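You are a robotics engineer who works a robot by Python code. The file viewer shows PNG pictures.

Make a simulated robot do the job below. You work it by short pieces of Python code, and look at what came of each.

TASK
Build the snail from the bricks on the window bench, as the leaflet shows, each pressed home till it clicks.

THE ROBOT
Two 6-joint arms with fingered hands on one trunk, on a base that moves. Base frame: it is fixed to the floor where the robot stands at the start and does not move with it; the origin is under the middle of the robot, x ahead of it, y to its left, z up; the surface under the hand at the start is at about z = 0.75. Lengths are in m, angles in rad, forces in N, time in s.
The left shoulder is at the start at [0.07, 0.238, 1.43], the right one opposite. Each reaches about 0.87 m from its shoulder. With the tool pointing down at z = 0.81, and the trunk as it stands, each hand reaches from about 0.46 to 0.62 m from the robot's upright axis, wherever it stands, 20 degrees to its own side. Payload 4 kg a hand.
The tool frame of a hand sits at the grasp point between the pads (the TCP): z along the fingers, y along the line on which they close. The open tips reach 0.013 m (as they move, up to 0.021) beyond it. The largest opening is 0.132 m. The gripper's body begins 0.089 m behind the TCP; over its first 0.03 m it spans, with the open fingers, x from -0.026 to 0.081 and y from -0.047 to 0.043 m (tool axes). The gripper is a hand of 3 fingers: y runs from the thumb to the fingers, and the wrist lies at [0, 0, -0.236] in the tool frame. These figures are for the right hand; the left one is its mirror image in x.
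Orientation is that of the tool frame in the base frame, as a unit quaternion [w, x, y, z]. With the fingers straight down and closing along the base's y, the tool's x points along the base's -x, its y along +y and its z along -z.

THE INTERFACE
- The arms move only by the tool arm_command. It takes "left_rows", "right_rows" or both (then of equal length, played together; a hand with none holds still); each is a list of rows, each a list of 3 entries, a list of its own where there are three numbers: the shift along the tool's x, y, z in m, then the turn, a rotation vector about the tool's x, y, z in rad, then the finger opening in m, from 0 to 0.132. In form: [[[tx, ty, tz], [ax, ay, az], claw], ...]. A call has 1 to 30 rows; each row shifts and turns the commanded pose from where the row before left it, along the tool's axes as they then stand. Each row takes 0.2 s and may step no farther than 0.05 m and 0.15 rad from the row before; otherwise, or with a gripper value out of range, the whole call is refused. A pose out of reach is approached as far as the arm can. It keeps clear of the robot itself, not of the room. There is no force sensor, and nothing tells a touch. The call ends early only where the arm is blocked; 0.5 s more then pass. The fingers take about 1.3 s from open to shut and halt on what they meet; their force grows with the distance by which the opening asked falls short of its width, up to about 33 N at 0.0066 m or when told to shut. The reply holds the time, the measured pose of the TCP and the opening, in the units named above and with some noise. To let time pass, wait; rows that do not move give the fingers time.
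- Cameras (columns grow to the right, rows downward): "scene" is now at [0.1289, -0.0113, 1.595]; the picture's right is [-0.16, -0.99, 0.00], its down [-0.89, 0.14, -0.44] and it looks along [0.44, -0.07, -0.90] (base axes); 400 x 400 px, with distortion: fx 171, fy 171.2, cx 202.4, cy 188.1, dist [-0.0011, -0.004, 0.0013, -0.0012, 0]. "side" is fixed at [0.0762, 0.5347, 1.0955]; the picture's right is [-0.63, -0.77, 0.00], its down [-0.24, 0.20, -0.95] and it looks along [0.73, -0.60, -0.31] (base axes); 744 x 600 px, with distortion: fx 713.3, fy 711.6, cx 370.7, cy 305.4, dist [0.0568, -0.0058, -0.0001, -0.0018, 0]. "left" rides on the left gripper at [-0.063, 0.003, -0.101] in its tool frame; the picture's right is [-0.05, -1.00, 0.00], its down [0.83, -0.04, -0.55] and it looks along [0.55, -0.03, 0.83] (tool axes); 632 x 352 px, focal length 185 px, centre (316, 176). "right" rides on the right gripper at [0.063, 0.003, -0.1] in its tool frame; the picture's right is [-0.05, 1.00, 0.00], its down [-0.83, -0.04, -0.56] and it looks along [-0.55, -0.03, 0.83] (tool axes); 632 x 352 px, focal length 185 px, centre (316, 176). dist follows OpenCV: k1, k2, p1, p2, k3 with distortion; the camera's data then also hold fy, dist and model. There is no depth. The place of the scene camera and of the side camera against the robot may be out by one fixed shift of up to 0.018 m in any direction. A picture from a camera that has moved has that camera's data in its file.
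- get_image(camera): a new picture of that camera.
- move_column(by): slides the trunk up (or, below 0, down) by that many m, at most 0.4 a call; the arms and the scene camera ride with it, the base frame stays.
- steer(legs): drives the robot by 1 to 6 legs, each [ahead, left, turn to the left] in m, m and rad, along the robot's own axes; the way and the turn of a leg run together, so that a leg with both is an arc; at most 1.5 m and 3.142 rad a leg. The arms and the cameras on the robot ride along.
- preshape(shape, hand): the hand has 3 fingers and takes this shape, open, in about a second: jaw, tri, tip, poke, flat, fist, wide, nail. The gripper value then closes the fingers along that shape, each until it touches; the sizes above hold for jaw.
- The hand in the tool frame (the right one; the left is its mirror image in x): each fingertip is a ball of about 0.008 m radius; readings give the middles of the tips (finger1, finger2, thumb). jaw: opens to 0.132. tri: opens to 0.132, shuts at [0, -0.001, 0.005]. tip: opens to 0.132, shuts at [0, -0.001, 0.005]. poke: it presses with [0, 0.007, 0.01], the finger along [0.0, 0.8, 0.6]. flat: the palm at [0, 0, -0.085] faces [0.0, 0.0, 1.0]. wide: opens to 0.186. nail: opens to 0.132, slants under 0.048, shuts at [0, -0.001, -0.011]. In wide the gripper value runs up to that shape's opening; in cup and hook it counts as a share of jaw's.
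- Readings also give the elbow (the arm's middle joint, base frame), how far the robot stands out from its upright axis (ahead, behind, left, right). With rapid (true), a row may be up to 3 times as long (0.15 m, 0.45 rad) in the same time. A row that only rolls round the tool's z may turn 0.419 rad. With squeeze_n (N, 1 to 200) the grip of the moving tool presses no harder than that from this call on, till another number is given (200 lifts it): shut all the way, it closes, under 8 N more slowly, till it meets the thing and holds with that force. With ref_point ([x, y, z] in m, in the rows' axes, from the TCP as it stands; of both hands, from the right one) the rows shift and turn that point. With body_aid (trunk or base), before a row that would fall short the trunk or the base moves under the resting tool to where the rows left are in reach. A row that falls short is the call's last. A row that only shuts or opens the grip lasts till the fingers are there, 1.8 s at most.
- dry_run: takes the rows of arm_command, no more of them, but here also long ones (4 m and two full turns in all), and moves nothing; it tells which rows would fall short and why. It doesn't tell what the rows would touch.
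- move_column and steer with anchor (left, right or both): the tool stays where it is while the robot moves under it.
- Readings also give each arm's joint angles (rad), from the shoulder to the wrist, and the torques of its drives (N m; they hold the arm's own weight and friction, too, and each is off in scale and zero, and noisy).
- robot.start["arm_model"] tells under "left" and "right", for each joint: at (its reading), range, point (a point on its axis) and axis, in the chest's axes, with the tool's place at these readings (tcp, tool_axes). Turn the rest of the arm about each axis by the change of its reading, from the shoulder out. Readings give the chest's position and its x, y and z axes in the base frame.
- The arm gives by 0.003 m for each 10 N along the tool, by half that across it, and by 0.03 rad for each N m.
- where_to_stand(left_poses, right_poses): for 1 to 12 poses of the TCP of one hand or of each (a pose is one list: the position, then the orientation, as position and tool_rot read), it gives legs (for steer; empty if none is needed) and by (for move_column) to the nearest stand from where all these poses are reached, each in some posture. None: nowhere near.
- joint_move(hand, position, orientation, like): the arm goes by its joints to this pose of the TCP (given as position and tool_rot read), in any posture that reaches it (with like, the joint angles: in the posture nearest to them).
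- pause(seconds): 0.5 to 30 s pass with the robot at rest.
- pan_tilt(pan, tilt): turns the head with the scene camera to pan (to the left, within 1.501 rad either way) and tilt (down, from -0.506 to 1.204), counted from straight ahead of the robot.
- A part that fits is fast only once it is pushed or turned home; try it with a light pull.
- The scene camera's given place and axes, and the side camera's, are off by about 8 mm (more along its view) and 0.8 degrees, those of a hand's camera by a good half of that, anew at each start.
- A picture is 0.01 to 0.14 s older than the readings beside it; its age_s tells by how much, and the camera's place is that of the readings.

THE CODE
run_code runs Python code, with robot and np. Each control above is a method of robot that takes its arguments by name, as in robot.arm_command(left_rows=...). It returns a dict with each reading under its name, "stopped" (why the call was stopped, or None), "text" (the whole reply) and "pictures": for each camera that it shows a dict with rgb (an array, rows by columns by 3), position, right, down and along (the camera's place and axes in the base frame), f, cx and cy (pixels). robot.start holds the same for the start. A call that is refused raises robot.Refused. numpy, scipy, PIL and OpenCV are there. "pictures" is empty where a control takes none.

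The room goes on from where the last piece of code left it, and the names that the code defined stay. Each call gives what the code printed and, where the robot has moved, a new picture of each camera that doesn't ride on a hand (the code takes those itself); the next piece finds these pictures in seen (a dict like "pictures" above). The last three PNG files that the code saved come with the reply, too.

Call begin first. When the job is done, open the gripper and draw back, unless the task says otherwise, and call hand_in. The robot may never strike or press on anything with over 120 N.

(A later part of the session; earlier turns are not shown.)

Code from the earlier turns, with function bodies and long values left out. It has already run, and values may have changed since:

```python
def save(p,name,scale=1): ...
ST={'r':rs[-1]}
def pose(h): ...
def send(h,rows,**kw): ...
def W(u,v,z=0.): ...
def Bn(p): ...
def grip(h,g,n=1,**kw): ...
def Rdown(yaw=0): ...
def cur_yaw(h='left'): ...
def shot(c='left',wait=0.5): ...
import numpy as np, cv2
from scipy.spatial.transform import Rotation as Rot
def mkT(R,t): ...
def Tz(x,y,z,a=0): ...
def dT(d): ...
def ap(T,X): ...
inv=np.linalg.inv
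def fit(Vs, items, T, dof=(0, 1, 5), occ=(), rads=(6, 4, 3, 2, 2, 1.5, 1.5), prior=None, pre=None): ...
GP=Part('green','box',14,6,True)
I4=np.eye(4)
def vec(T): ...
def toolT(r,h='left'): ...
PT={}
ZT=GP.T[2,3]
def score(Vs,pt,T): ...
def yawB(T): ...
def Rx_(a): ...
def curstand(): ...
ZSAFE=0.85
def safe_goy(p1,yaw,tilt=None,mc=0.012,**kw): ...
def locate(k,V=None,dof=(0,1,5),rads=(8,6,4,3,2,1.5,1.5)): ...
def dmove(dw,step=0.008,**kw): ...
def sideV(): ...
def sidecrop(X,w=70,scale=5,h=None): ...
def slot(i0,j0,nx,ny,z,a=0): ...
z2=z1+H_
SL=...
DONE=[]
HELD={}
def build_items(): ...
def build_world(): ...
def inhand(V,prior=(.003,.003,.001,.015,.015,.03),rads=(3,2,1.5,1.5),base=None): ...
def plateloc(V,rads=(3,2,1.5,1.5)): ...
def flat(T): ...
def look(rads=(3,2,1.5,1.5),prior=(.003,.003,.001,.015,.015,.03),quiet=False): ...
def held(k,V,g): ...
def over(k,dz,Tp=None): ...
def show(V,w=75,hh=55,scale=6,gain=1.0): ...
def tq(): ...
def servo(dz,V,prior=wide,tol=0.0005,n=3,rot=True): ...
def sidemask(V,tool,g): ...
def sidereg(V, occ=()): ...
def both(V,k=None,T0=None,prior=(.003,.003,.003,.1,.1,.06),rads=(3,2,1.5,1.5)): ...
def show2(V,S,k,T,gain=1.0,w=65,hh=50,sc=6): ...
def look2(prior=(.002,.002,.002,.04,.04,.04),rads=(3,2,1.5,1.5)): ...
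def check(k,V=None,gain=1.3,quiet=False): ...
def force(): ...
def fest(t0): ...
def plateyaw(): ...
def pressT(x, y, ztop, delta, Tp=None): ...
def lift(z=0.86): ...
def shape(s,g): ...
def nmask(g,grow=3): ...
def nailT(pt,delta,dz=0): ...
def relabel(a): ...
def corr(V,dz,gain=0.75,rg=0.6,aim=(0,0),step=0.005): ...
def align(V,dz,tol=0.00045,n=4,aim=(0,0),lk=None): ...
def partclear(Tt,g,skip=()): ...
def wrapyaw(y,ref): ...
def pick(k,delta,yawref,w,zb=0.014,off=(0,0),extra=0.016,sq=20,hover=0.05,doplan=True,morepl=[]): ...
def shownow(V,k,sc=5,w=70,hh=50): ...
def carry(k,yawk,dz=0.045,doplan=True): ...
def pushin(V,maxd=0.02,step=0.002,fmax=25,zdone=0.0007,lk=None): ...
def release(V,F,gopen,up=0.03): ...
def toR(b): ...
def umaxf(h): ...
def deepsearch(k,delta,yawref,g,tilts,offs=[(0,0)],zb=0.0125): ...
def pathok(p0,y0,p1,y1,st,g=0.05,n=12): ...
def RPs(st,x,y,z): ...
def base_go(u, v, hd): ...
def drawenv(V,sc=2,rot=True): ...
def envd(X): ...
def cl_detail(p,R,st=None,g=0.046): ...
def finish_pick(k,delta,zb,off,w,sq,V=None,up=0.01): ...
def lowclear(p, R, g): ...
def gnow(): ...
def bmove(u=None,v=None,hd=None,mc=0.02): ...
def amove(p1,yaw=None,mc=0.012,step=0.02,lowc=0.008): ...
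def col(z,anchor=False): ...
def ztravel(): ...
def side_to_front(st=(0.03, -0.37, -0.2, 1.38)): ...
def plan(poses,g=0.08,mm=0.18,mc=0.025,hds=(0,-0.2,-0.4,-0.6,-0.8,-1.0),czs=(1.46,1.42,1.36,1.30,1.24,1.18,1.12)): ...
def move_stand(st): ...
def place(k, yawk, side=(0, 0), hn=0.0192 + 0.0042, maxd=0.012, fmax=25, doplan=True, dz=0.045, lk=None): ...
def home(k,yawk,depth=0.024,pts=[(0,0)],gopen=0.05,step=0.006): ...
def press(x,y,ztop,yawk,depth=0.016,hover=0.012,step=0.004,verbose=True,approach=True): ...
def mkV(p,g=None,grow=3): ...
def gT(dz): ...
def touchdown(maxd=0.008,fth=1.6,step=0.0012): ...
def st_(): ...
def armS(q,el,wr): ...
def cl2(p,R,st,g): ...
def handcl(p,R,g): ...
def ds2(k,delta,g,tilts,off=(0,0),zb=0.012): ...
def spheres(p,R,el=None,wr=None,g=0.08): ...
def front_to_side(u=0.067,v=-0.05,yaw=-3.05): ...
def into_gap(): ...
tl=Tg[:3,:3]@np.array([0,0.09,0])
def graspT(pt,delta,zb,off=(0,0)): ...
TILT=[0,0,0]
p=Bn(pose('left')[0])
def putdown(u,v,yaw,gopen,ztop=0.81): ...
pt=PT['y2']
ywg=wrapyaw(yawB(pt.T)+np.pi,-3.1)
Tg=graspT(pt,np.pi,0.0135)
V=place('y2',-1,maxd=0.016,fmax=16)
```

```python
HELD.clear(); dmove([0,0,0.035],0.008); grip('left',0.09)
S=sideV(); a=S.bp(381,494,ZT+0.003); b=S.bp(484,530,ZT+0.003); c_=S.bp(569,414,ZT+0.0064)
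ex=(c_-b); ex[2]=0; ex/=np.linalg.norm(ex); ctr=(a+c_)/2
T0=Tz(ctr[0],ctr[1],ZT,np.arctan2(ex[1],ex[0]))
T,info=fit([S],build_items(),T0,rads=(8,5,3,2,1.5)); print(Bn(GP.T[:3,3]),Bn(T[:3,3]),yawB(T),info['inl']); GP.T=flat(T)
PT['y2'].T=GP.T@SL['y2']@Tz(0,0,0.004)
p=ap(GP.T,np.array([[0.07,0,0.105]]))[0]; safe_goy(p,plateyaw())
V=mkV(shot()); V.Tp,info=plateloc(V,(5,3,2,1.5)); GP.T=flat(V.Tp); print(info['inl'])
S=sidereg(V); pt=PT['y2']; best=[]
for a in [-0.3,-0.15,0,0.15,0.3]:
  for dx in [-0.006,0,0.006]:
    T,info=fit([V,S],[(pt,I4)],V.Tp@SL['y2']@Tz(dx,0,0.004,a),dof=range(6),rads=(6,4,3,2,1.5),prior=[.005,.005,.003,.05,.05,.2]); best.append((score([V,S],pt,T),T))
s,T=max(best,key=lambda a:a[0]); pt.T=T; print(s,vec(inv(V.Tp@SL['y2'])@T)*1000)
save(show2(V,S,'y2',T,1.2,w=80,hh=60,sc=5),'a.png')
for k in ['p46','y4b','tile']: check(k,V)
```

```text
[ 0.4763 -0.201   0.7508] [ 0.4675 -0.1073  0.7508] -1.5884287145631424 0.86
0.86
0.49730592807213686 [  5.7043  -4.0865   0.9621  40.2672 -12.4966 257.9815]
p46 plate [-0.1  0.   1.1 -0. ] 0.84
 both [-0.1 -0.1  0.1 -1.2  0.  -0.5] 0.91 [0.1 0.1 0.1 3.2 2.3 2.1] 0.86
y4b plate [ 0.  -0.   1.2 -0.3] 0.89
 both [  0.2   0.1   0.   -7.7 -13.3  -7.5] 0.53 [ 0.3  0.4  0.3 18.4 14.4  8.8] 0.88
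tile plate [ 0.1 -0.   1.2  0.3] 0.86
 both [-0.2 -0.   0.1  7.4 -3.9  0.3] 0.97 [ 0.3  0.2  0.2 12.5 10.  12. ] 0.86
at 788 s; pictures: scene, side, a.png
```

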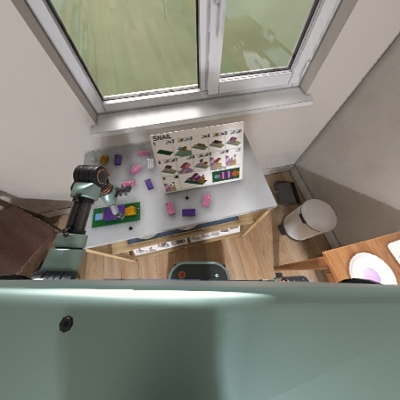

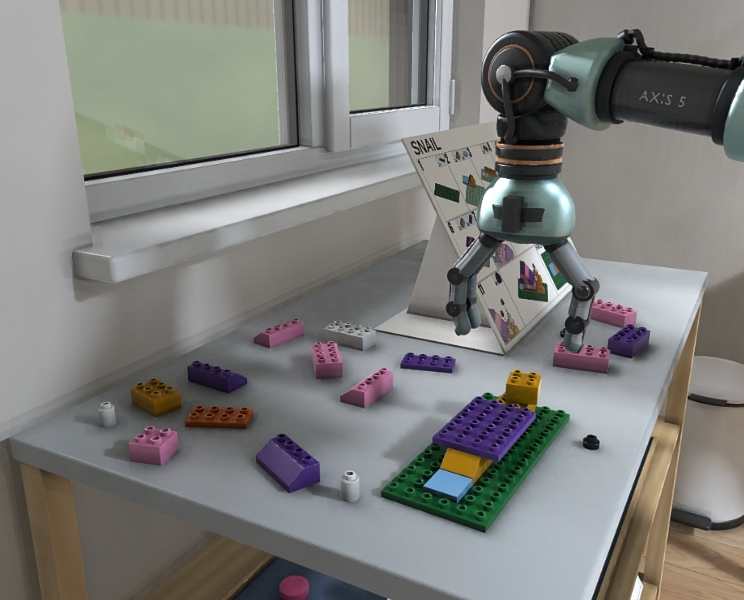

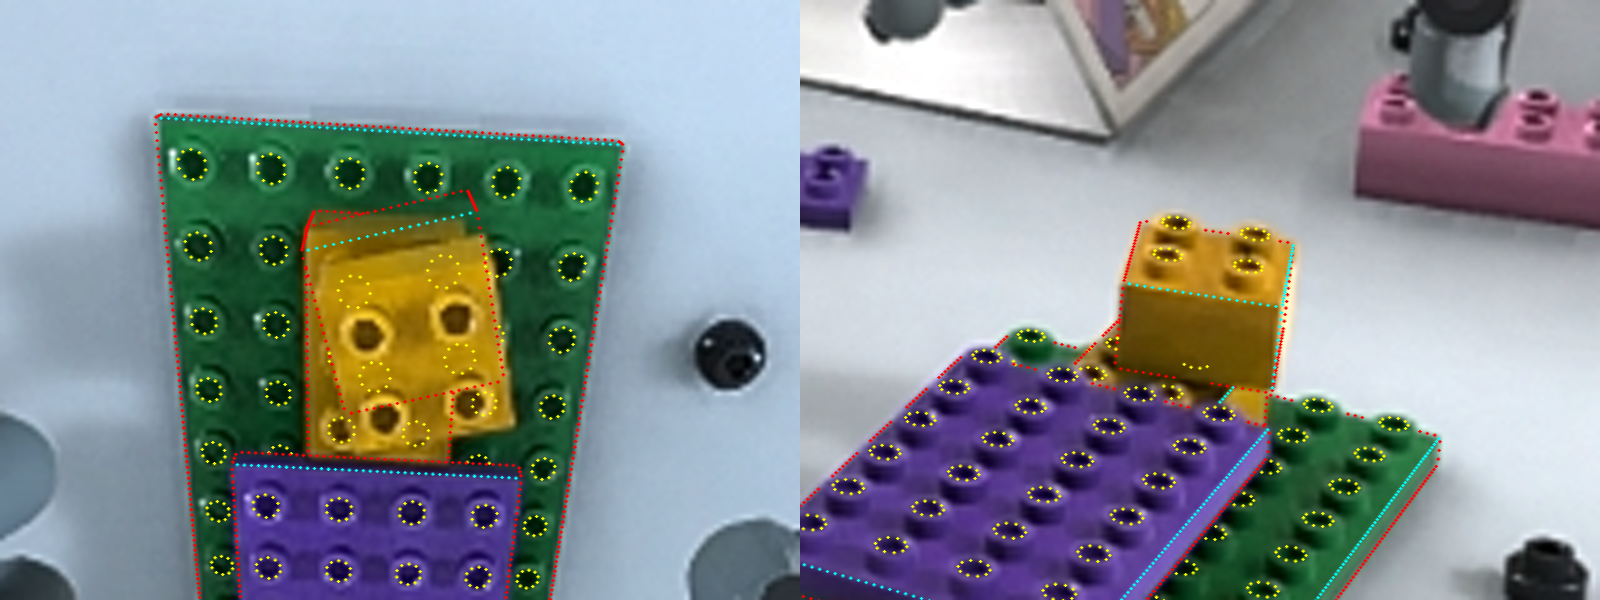

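```python
best=[]
for dy in [-0.009,-0.006]:
  for dx in [-0.004,-0.001,0.002]:
    T,info=fit([V,S],[(pt,I4)],V.Tp@SL['y2']@Tz(dx,dy,0.0042,0.26),dof=range(6),rads=(4,3,2,1.5),prior=[.005,.005,.001,.03,.03,.2]); best.append((score([V,S],pt,T),T))
s,T=max(best,key=lambda a:a[0]); pt.T=T; print(s,vec(inv(V.Tp@SL['y2'])@T)*1000)
PT['y2'].T=Tz(T[0,3],T[1,3],ZT+z2+0.0042,np.arctan2(T[1,0],T[0,0]))
for k in DONE: PT[k].T=GP.T@SL[k]
def guard():
    w=ST['r']['left_grip_width']
    if HELD and 'w' in HELD and abs(w-HELD['w'])>0.0045: raise RuntimeError('grip changed %s %s'%(w,HELD['w']))
_look2=look2
def look2(**kw):
    guard(); V=_look2(**kw)
    if BI['inl']<0.62 or BI['plate']<0.6: raise RuntimeError('poor fit %s'%BI)
    return V
BI={}
def both(V,k=None,T0=None,prior=(.003,.003,.003,.1,.1,.06),rads=(3,2,1.5,1.5)):
    k=k or HELD['k']; pt=PT[k]; S=sidereg(V,[(pt,pt.T)]); T0=pt.T if T0 is None else T0
    T,info=fit([V,S],[(pt,I4)],T0,dof=range(5) if pt.kind=='round' else range(6),rads=rads,prior=prior,occ=[(p,V.Tp@t) for p,t in build_items()[1:] if p is not pt])
    e=vec(inv(V.Tp@SL[k])@T); BI.update(inl=info['inl'],plate=S.info['inl'],sd=info['sd']); print(' ',k,(e*1000).round(1),info['inl'],S.info['inl']); return S,T,e
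def _look2(prior=(.002,.002,.002,.04,.04,.04),rads=(3,2,1.5,1.5)):
    V=mkV(shot(),HELD.get('g')); guard(); k=HELD['k']; pt=PT[k]; pt.T=V.tool@HELD['T']
    Tp,info=plateloc(V,rads); V.Tp=Tp; d=vec(inv(GP.T)@Tp)*1000; GP.T=flat(Tp)
    if info['inl']<0.6: raise RuntimeError('plate lost')
    S,T,e=both(V,prior=prior); pt.T=T; HELD['T']=inv(V.tool)@T; V.err=e; V.S=S; V.ih=vec(inv(HELD['T0'])@HELD['T'])*1000
    if np.abs(d[:2]).max()>2.5 or np.abs(V.ih[:3]).max()>2.5 or np.abs(V.ih[3:]).max()>45: print('      plate',d[[0,1,2,5]].round(1),'inhand',V.ih.round(1),ST['r']['left_grip_width'])
    return V
_held=held
def held(k,V,g): _held(k,V,g); HELD['w']=ST['r']['left_grip_width']
_bm=bmove
def bmove(*a,**k): guard(); _bm(*a,**k); guard()
_am=amove
def amove(*a,**k): guard(); r=_am(*a,**k); guard(); return r
def handcheck():
    V=mkV(shot(),HELD['g']); guard(); ih=inhand(V,(.003,.003,.002,.06,.06,.05),rads=(4,3,2,1.5),base=HELD['T']); print('  inhand',ih[0].round(1),ih[1],ST['r']['left_grip_width'])
    if ih[1]<0.6: raise RuntimeError('part lost')
    return V
grip('left',0.048); yw=wrapyaw(yawB(pt.T),-1.3); print(yw)
amove(pt.T[:3,3]+[0,0,0.05],yw,step=0.012)
V=finish_pick('y2',0,0.0105,(0,0),0.032,15,up=0.006)
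V=look2(); save(show2(V,V.S,'y2',pt.T,1.2,w=80,hh=60,sc=5),'a.png')
```

```text
0.7809737910533973 [ -1.3036  -7.0621   4.1954  11.7476  -4.811  231.3873]
-1.3569516462075812
y2 moved [-1.6 -0.2  0.   0.   0.   8.6] 212 0.88 0.25
y2 moved [-0.1  0.3  0.   0.   0.  -2.9] 206 0.91 0.2
y2 moved [-0.3  0.7  0.   0.   0.   0.8] 206 0.92 0.33
  grasp err [1.1 0.1 0.3 4.1 5.2 0.6]
y2 moved [ -0.1   0.3   0.    0.    0.  -28.8] 158 0.9 0.32
  width 0.0277 0.0272 inhand [  0.9  -0.2   1.2 -19.7  -9.9  10.8] 0.96
  y2 [ -1.1  -5.8  10.6  -6.2 -14.4 215.1] 0.9 0.88
at 799 s; pictures: scene, side, a.png
```

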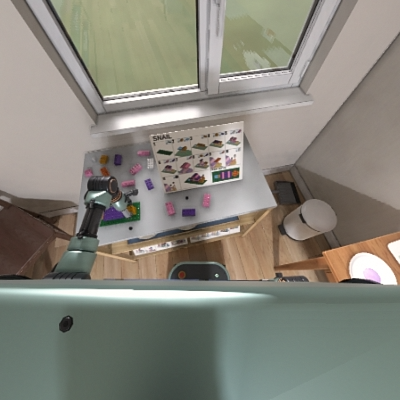

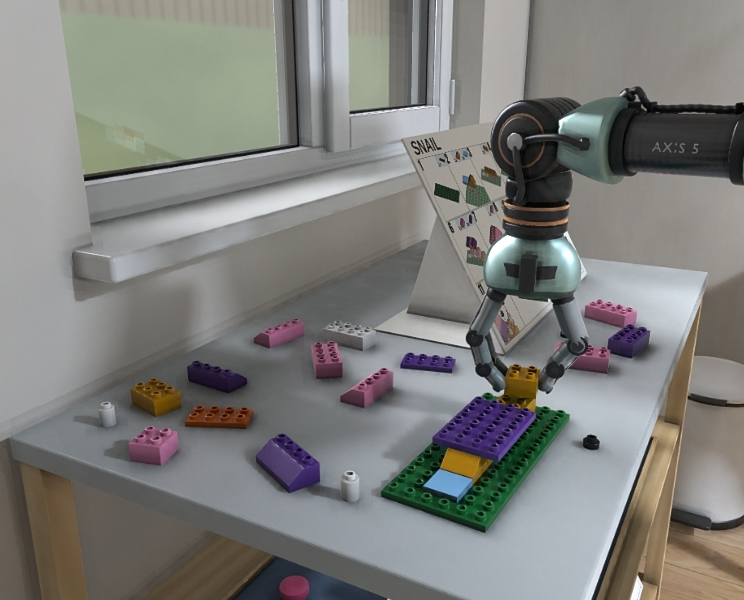

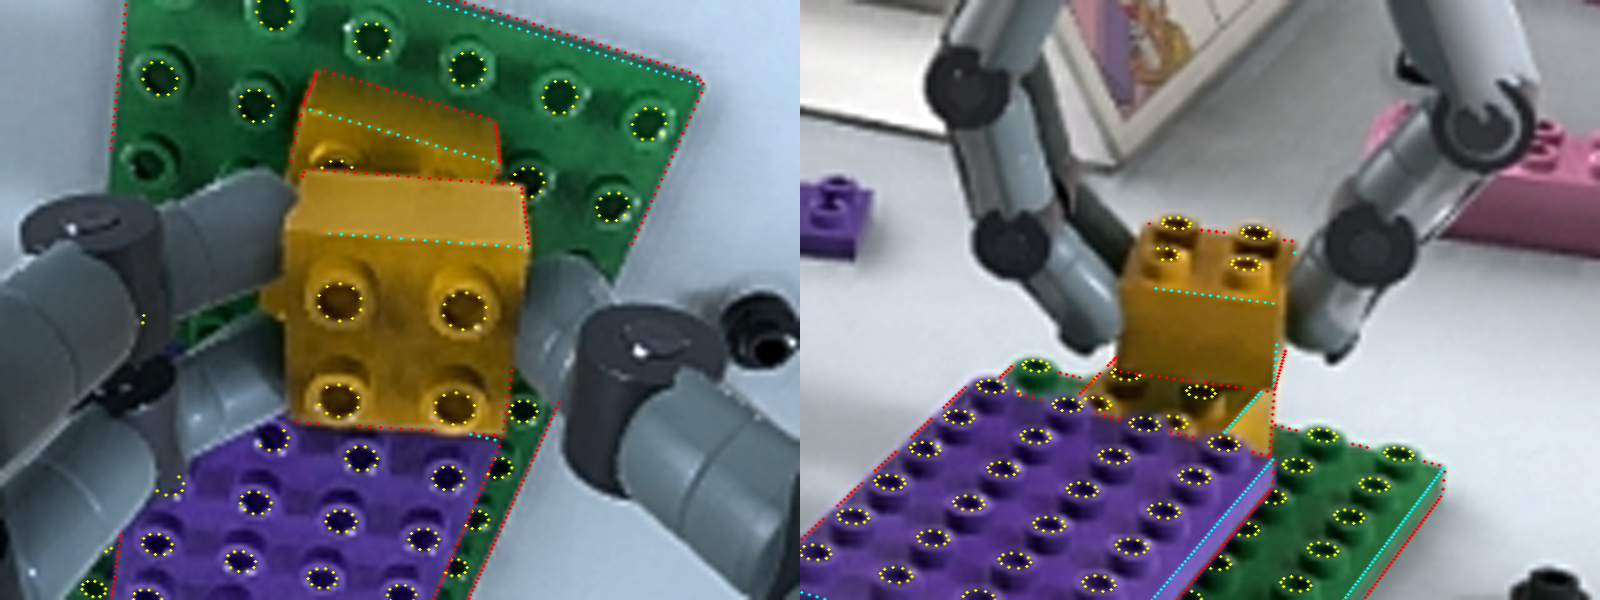

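```python
import inspect
V=look2()
corr(V,0.011,gain=1,rg=1); V=look2()
V=align(V,0.0062,tol=0.00055,n=5)
save(V.img,'a.png') if hasattr(V,'img') else None
print(V.err)
```

```text
y2 [ -1.   -5.8  10.5  -3.6 -14.7 214.4] 0.88 0.88
  y2 [ 0.2 -0.6 11.  -5.3  5.5  1.1] 0.87 0.89
  y2 [-0.6  0.1  6.1 -0.3  2.5  0.8] 0.89 0.88
  y2 [-0.7  0.1  6.2 -0.5  2.   0.4] 0.9 0.88
  y2 [ 0.2 -0.6  6.5  0.2  3.3  3.1] 0.89 0.89
  y2 [ 0.   0.3  6.  -1.7 -3.8 -4.4] 0.9 0.89
[ 0.      0.0003  0.006  -0.0017 -0.0038 -0.0044]
at 805 s; pictures: scene, side
```

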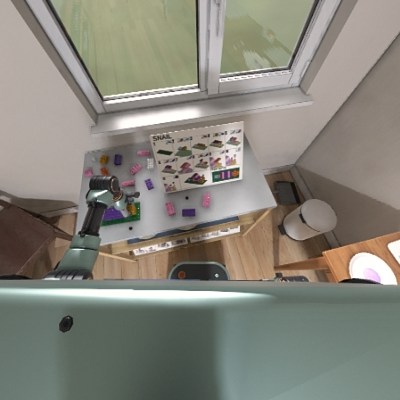

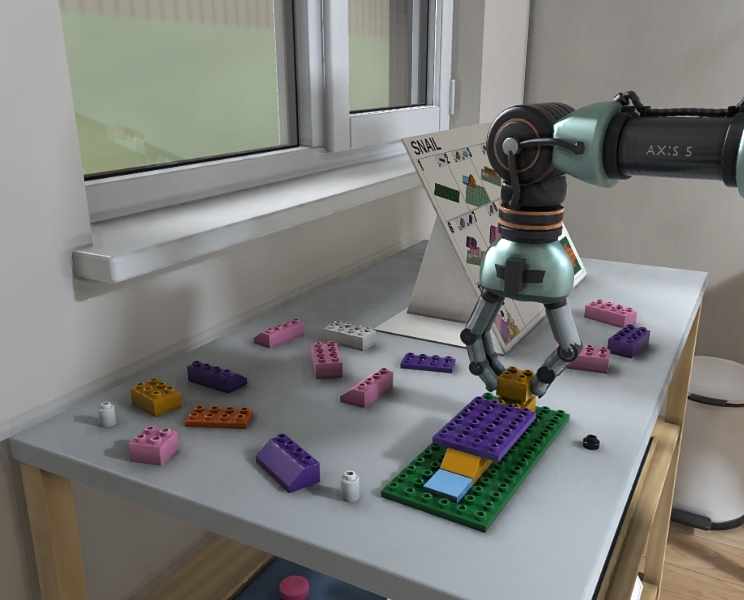

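```python
V=pushin(V,maxd=0.014,fmax=20)
save(shownow(V,'y2'),'a.png'); print(V.err*1000,V.F)
```

```text
y2 [-0.  -0.2  4.3 -1.5 -1.6 -2.5] 0.87 0.89
    d 2 F 0.3
  y2 [-0.2 -0.1  3.5 -2.3  0.8 -5.6] 0.85 0.89
    d 4 F 1.9
  y2 [-0.3 -0.1  3.2 -0.6  3.5 -8.5] 0.86 0.89
    d 6 F 4.8
  y2 [-0.2 -0.1  3.1 -2.9  5.5 -6.7] 0.86 0.9
    d 8 F 6.6
  y2 [-0.4 -0.1  0.5 -3.2 19.1 -6.7] 0.86 0.89
    d 11 F 8.9
[-0.3841 -0.0979  0.5044 -3.1535 19.0954 -6.7237] 8.88248145576616
at 810 s; pictures: scene, side, a.png
```

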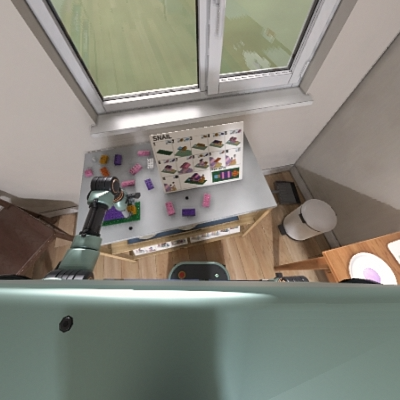

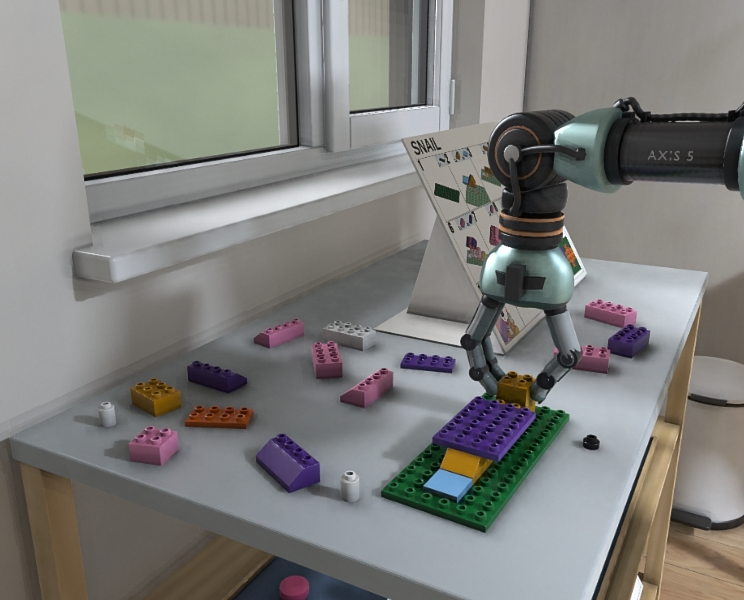

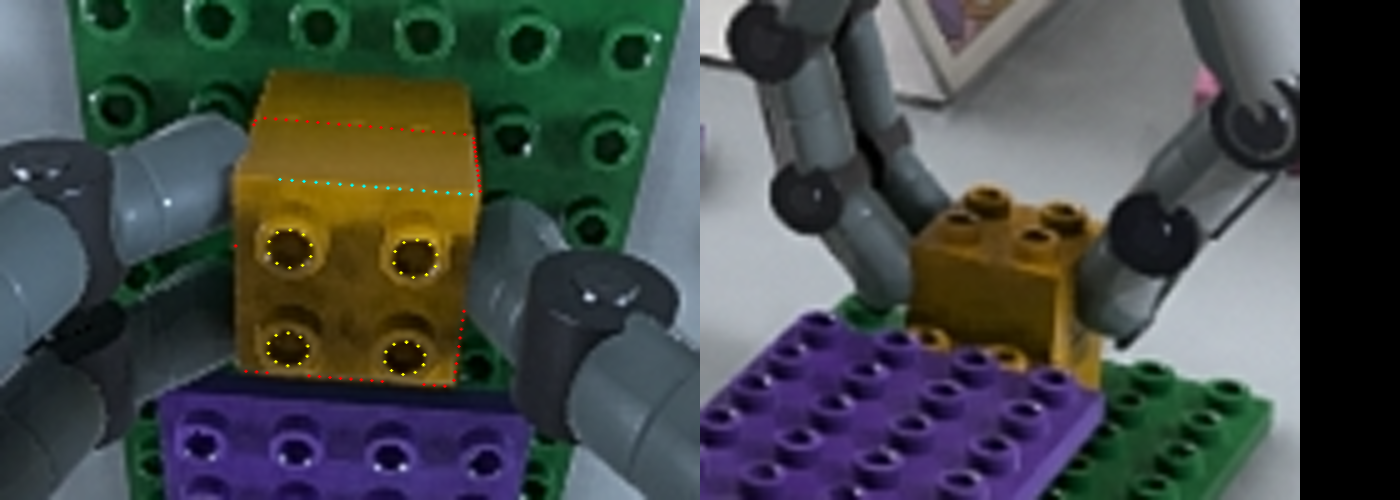

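```python
release(V,V.F,0.044); V=check('y2'); print(V.err*1000)
V=home('y2',-1,depth=0.018); print(V.err*1000); save(V.img,'a.png'); print(DONE, Bn(GP.T[:3,3]), yawB(GP.T))
```

```text
y2 plate [ 1.1 -1.4  0.6 -1.7] 0.89
  y2 [-0.   0.   0.4 -0.9  8.2 -1.1] 0.88 0.9
[-0.0059  0.0132  0.4358 -0.9203  8.1654 -1.1338]
  press  | d6 [ 0.   1.2 -0.2] F12 | d12 [-0.1  0.7 -2.4] F18 | d18 [-0.   1.2 -2.9] F25
y2 plate [-2.1 -0.9  0.6  4.7] 0.89
  y2 [-0.1  0.   0.  -3.3 -1.1 -2.8] 0.89 0.88
[-0.1312  0.004   0.01   -3.2928 -1.09   -2.8131]
['ys', 'tile', 'y4a', 'y4b', 'p46', 'y2'] [ 0.4671 -0.1065  0.7508] -1.5850676143598545
at 831 s; pictures: scene, side, a.png
```

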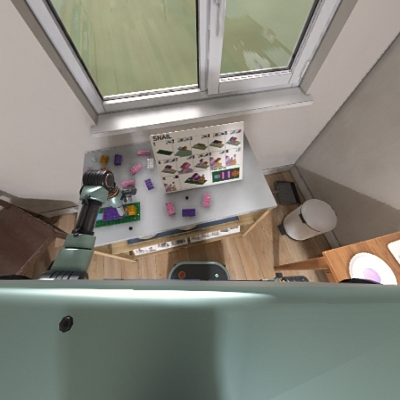

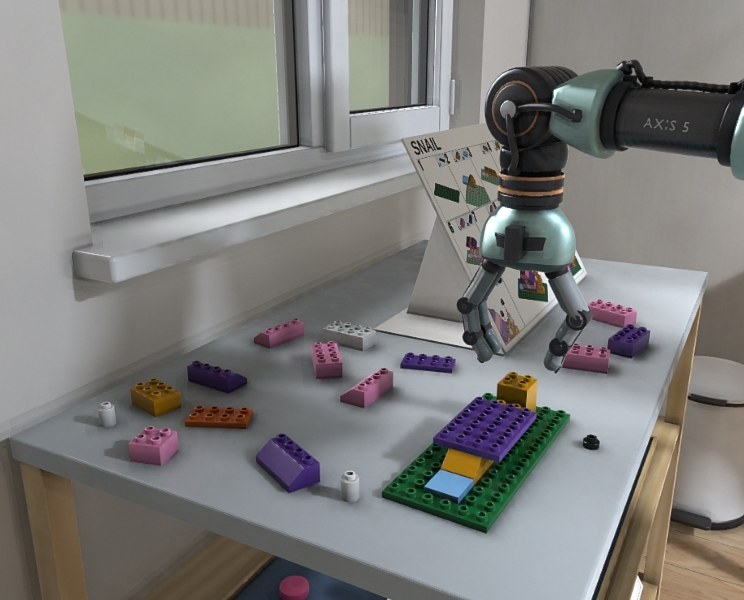

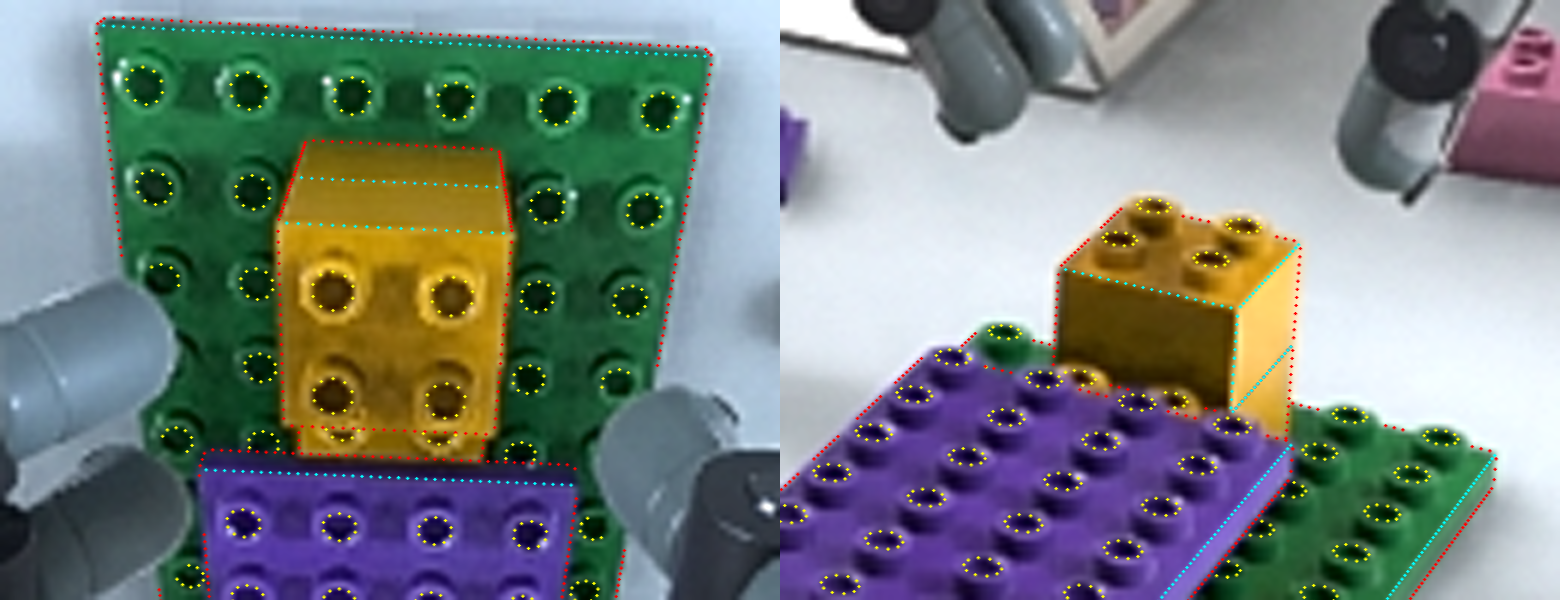

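```python
for k in SL: print(k,(SL[k][:3,3]*1000).round(1),round(np.arctan2(SL[k][1,0],SL[k][0,0]),2))
print(ZSAFE,TILT)
```

```text
tile [-80.    0.    6.4] 0.0
ys [-48.    0.    6.4] 0.0
y4a [0.  0.  6.4] 0.0
y4b [64.   0.   6.4] 0.0
p46 [ 0.   0.  25.6] 0.0
y2 [80.   0.  25.6] 0.0
k4a [-32.   0.  32.] 0.0
w4 [ 0.  0. 32.] 0.0
k4b [32.  0. 32.] 0.0
psa [-32.    0.   51.2] 0.0
k4c [ 0.   0.  51.2] 0.0
psb [32.   0.  51.2] 3.14
ksa [-16.    0.   70.4] 0.0
ksb [16.   0.  70.4] 3.14
p24 [ 0.   0.  89.6] 0.0
y3 [88.   0.  44.8] 0.0
org [80.  0. 64.] 0.0
wra [ 88.  -24.   70.4] 0.0
wrb [88.  24.  70.4] 0.0
bka [ 88.  -24.   89.6] 0.0
bkb [88.  24.  89.6] 0.0
0.85 [0, 0, 0]
at 831 s; pictures: none, as the robot has not moved
```

```python
SL['k4a'],SL['k4b']=SL['k4b'],SL['k4a']
V=pick('k4b',np.pi,-1.5,0.064,zb=0.0105,extra=0.016,sq=18)
save(shownow(V,'k4b',sc=4,w=90,hh=60),'a.png')
```

```text
pick k4b yaw -1.4 clear (0.0341, 'sp4')
(array([-0.005 , -0.54  , -0.199 ,  1.3816]), np.float64(0.20752165565878167), np.float64(0.03338964006709663))
base [-0.0105 -0.5328 -0.2   ]
stand [-0.0105 -0.5328 -0.2     1.3813] tcp [ 0.4649 -0.3002  0.8587]
k4b moved [-0.  -0.5  0.   0.   0.   4.9] 363 0.94 0.21
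k4b moved [-0.7  0.6  0.   0.   0.  -2.5] 355 0.94 0.2
k4b moved [ 1.5 -0.1  0.   0.   0.  -1.3] 347 0.92 0.22
  grasp err [ 0.1 -0.8 -0.3 -0.8  0.3  2.8]
k4b moved [ 0.2 -1.1  0.   0.   0.  -2.9] 294 0.87 0.24
  width 0.0591 0.0576 inhand [-0.5  0.1  0.8  7.1 -0.   0. ] 0.89
at 844 s; pictures: scene, side, a.png
```

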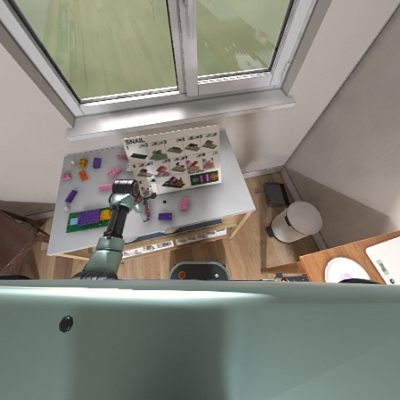

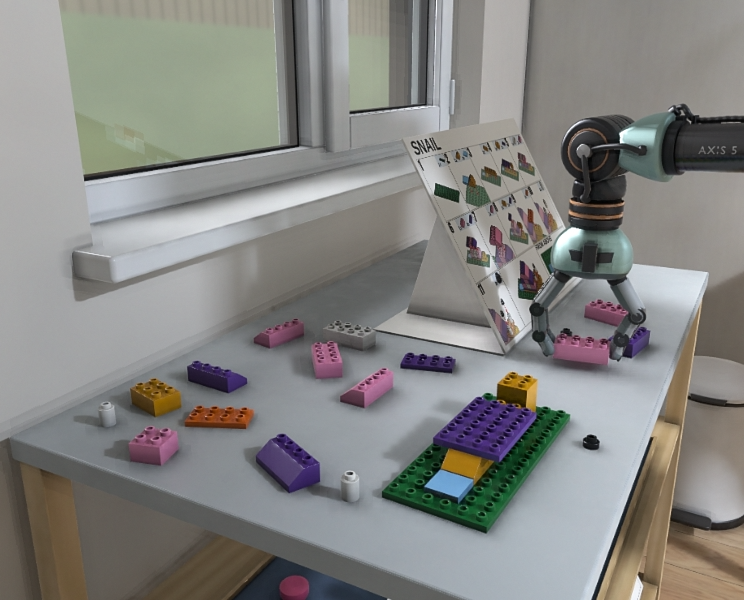

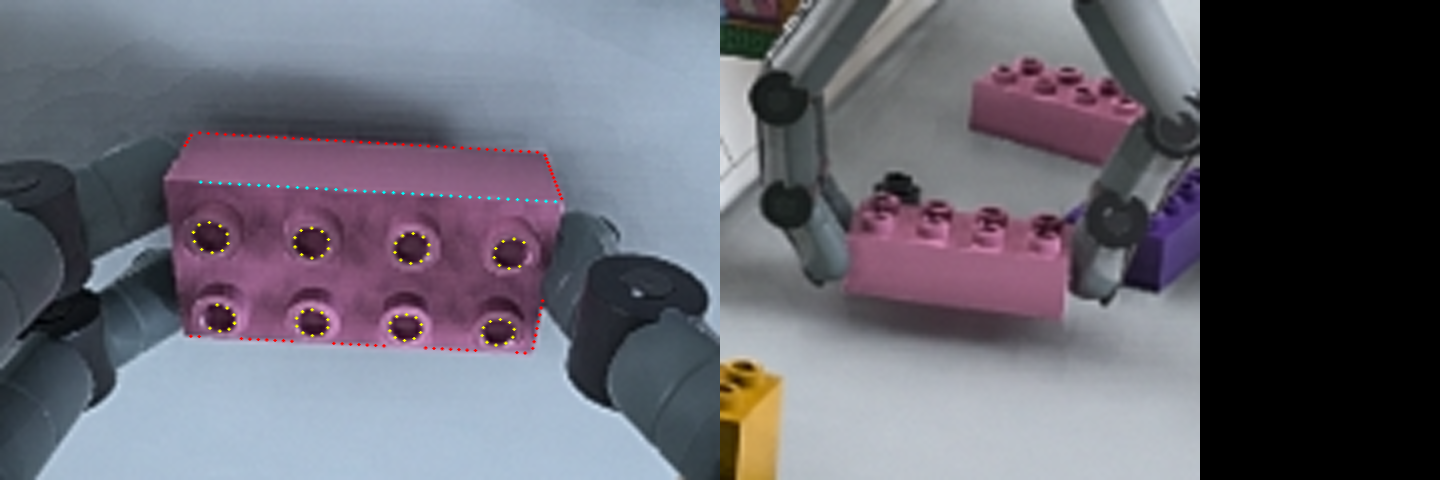

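```python
for i in range(3):
    send('left',[[[0,0,0],[0,0,0],0.0]]*8); V=mkV(shot(),HELD['g']); ih=inhand(V,(.003,.003,.002,.05,.05,.03)); print(ST['r']['left_grip_width'],ih[0].round(1),ih[1])
print(HELD['w'], vec(HELD['T']))
```

```text
0.0576 [-0.5  0.   0.9  6.3 -0.3 -1.1] 0.88
0.0576 [-0.5  0.   0.9  6.1 -0.2 -1.1] 0.89
0.0576 [-0.5  0.   0.9  6.4 -0.  -0.7] 0.88
0.0576 [-0.0003  0.0004  0.0141 -3.136  -0.01    0.0005]
at 851 s; pictures: scene, side
```

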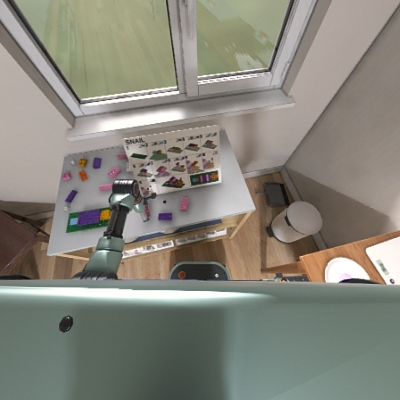

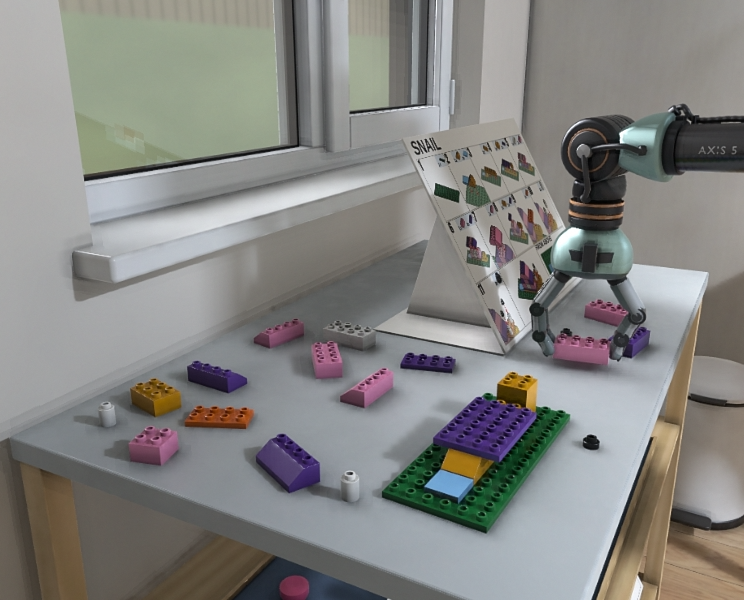

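```python
V=carry('k4b',-1,dz=0.04)
V=align(V,0.012,tol=0.001,n=1)
V=align(V,0.0062,tol=0.0005,n=5)
save(shownow(V,'k4b',sc=4,w=100,hh=70),'a.png')
```

```text
carry yaw -1.579 clear (0.0058, 'p46')
(array([-0.0106, -0.5326, -0.2   ,  1.3814]), np.float64(0.45567042954746706), np.float64(0.22442520550594666))
  k4b [-1.6 -0.8 39.  -4.9 11.  -3.8] 0.88 0.87
  k4b [-1.   0.2 11.9 -1.3  2.8  6. ] 0.9 0.86
  k4b [ 0.9 -0.6  6.4 -4.7 -5.2 -2.3] 0.89 0.87
  k4b [ 0.3  0.2  6.3  6.2  1.9 -3.1] 0.91 0.87
at 861 s; pictures: scene, side, a.png
```

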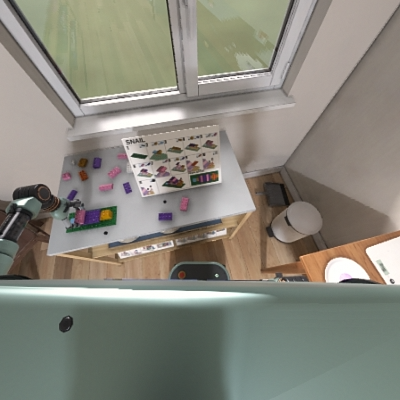

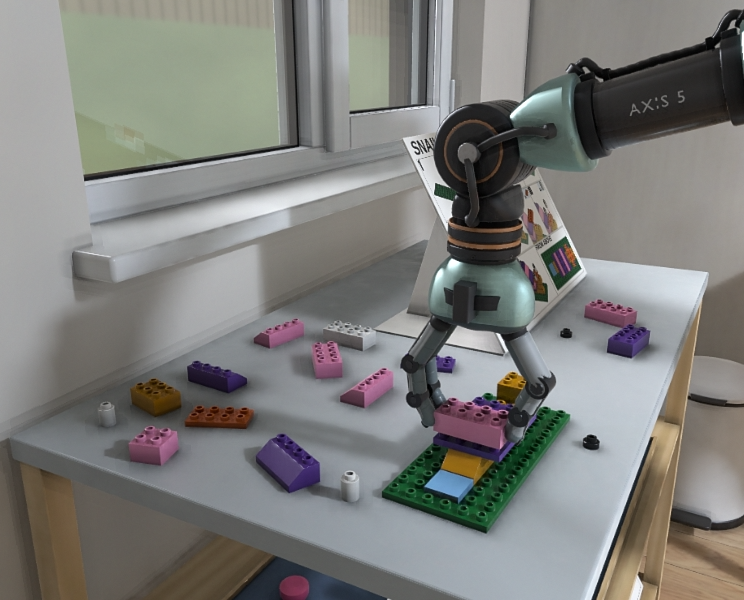

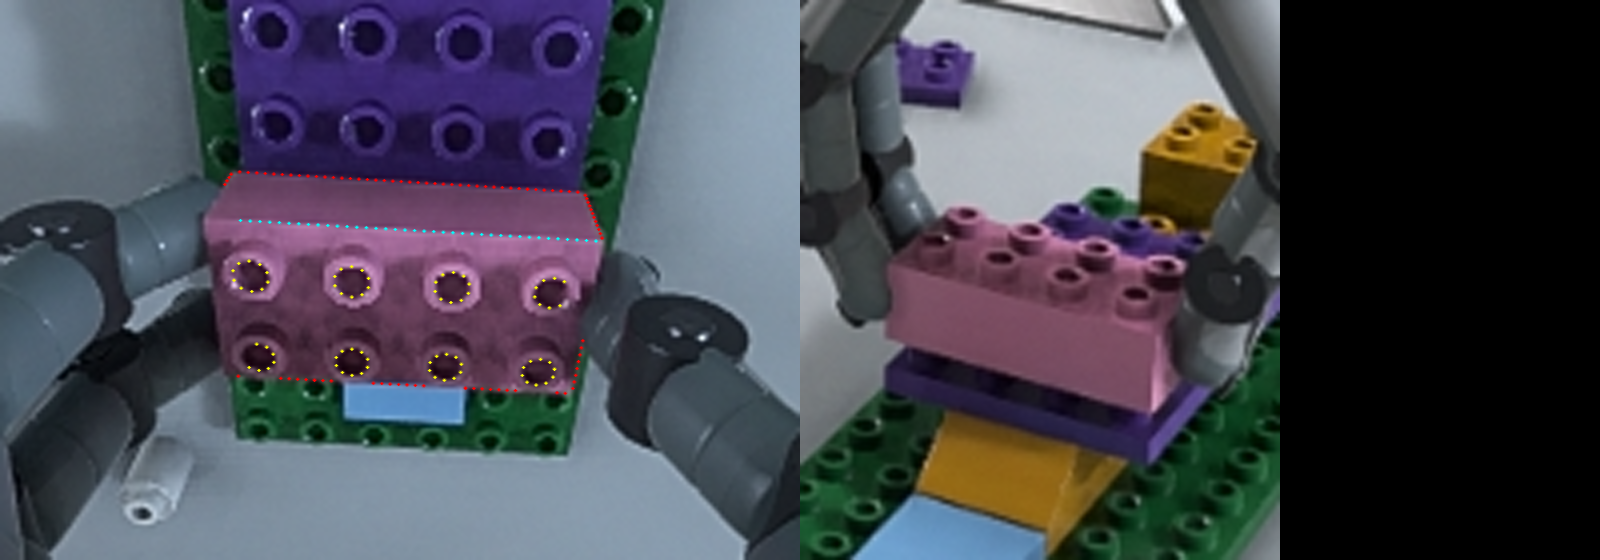

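```python
V=pushin(V,maxd=0.018,fmax=19)
save(shownow(V,'k4b',sc=4,w=100,hh=70),'a.png'); print(V.err*1000,V.F)
```

```text
k4b [-0.   0.1  3.8  4.3  4.9 -3.4] 0.92 0.87
    d 2 F 0.9
  k4b [-0.   0.1  3.6  2.2  0.5 -2.5] 0.9 0.89
    d 4 F 1.6
  k4b [-0.   0.1  3.4  1.7  2.8 -2.1] 0.92 0.88
    d 6 F 3.7
  k4b [-0.1  0.1  3.3  2.4  0.3 -0.7] 0.91 0.87
    d 8 F 5.9
  k4b [-0.1  0.1  3.1  3.1  5.  -2.1] 0.91 0.87
    d 11 F 10.4
  k4b [-0.1  0.1  2.9  4.3 10.2 -1.3] 0.92 0.89
      plate [-0.9  0.7  0.8  0.9] inhand [ 0.5 -0.8  2.6 -9.9  8.3 -0.2] 0.0576
    d 14 F 14.9
  k4b [-0.1  0.1  0.5 11.6 10.5 -2.7] 0.92 0.88
      plate [ 1.2 -0.8  1.3 -0.2] inhand [ 0.4 -0.8  2.7 -4.2  8.2 -1.9] 0.0576
    d 17 F 16.8
[-0.1073  0.0762  0.4756 11.6176 10.5067 -2.7415] 16.819802017622607
at 868 s; pictures: scene, side, a.png
```

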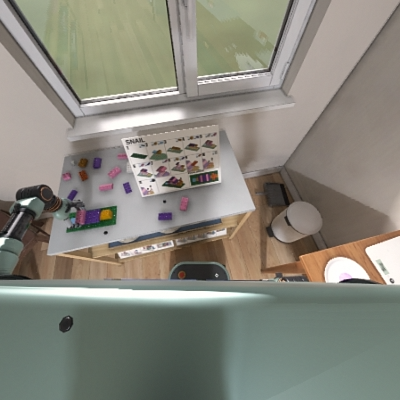

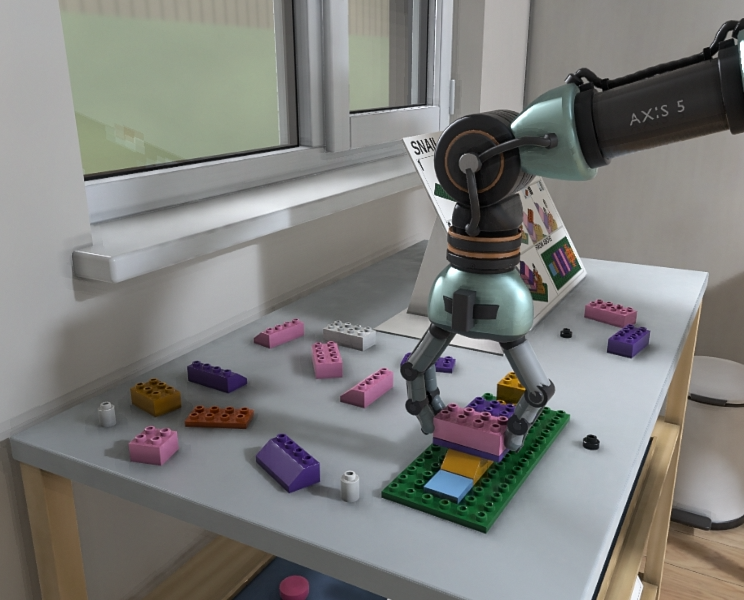

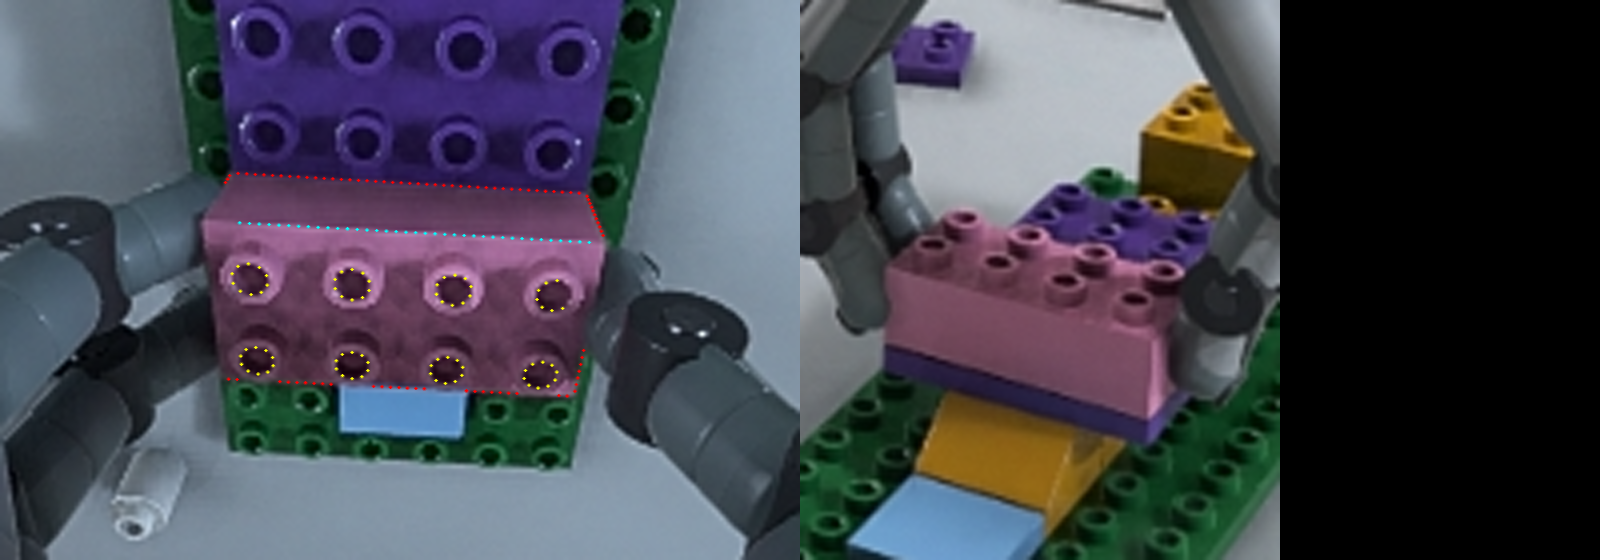

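```python
release(V,V.F,0.078)
V=home('k4b',-1,depth=0.024); print(V.err*1000); save(V.img,'a.png'); print(DONE, Bn(GP.T[:3,3]), yawB(GP.T))
pt=PT['w4']; c=Bn(pt.T[:3,3]); print(c,yawB(pt.T))
for dl in (0,np.pi):
    for ref in (-1.5,):
        yw=wrapyaw(yawB(pt.T)+dl,ref); Tg=graspT(pt,dl,0.0105)
        print(dl,yw,partclear(Tg,0.08,['w4']),handcl(Tg[:3,3],Tg[:3,:3],0.08))
```

```text
press  | d6 [ 0.3  1.4 -0.4] F13 | d12 [ 0.2  2.3 -1.1] F24 | d18 [ 0.2 -3.1 -6.6] F19 | d24 [ 0.2 -3.4 -6.5] F26
k4b plate [ 0.3 -1.5 -2.5 20. ] 0.37
  k4b [-2.1  0.6  0.7  0.5 39.7  1.3] 0.38 0.44
[-2.1249  0.5559  0.7317  0.5343 39.7124  1.3314]
['ys', 'tile', 'y4a', 'y4b', 'p46', 'y2', 'k4b'] [ 0.4662 -0.1069  0.7508] -1.5654401375140308
[ 0.7333 -0.2889  0.7508] 1.529055412460993
0 1.529055412460993 (0.0083, 'ksa') [0.0197 0.0871 0.0757 0.1068]
3.141592653589793 -1.6125372411288001 (0.0046, 'ksa') [0.0197 0.0502 0.0757 0.1063]
at 892 s; pictures: scene, side, a.png
```

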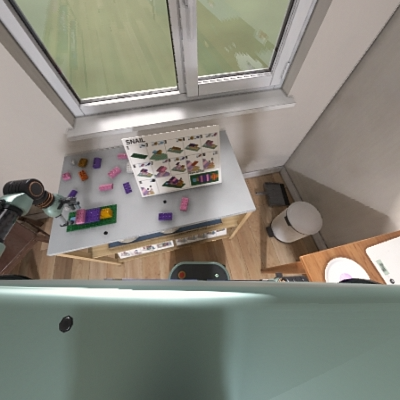

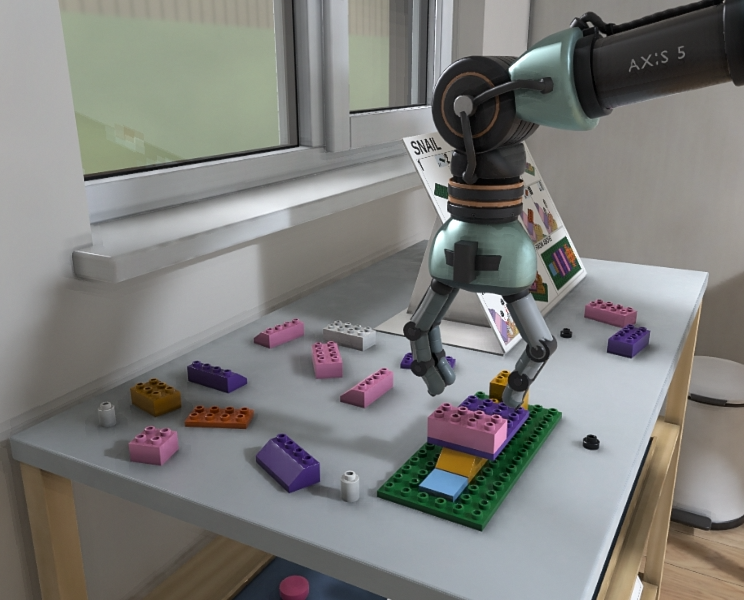

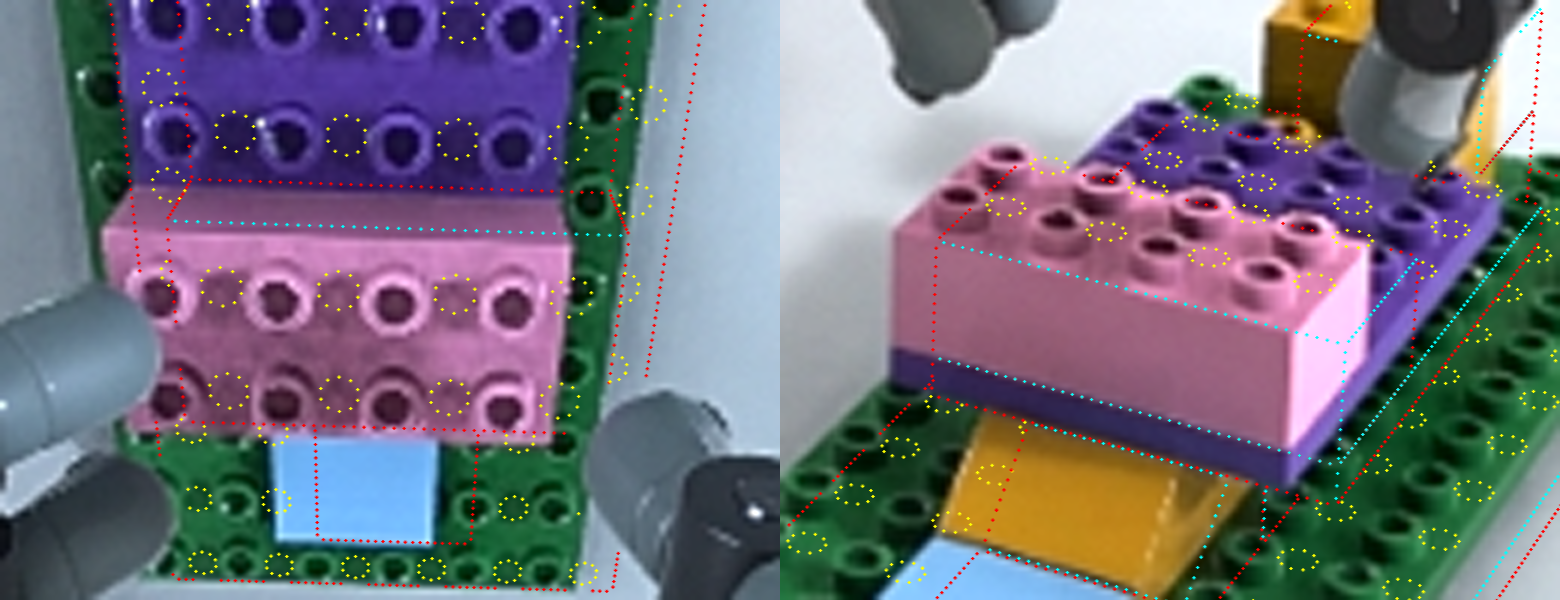

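```python
def reloc(V=None,rng=0.012,st=0.004,yaws=(0,)):
    V=V or mkV(shot(),HELD.get('g')); T0=GP.T.copy(); best=None
    occ=[(PT[HELD['k']],V.tool@HELD['T'])] if HELD else []
    res=[]
    for a in yaws:
      for dx in np.arange(-rng,rng+1e-6,st*1.5):
        for dy in np.arange(-rng,rng+1e-6,st):
            T,info=fit([V],build_items(),T0@dT([dx,dy,0,0,0,a]),dof=[0,1,5],occ=occ,rads=(4,3,2))
            res.append((info['inl'],T))
    res.sort(key=lambda x:-x[0]); print([(round(r[0],2),(vec(inv(T0)@r[1])[[0,1,5]]*1000).round(0).tolist()) for r in res[:4]])
    GP.T=flat(res[0][1]); return V
import time; t=time.time(); V=reloc(); print(time.time()-t)
V=check('k4b'); save(V.img,'a.png'); print(Bn(GP.T[:3,3]), yawB(GP.T))
```

```text
[(0.91, [0.0, 8.0, 0.0]), (0.91, [0.0, 8.0, 0.0]), (0.72, [0.0, 8.0, -3.0]), (0.55, [0.0, -8.0, 1.0])]
11.991064310073853
k4b plate [ 0.1 -0.   0.3 -0. ] 0.93
  k4b [-0.  -0.   0.1 -2.9 -1.4 -3.9] 0.92 0.88
[ 0.4743 -0.1071  0.7508] -1.5651823048582252
at 893 s; pictures: scene, side, a.png
```

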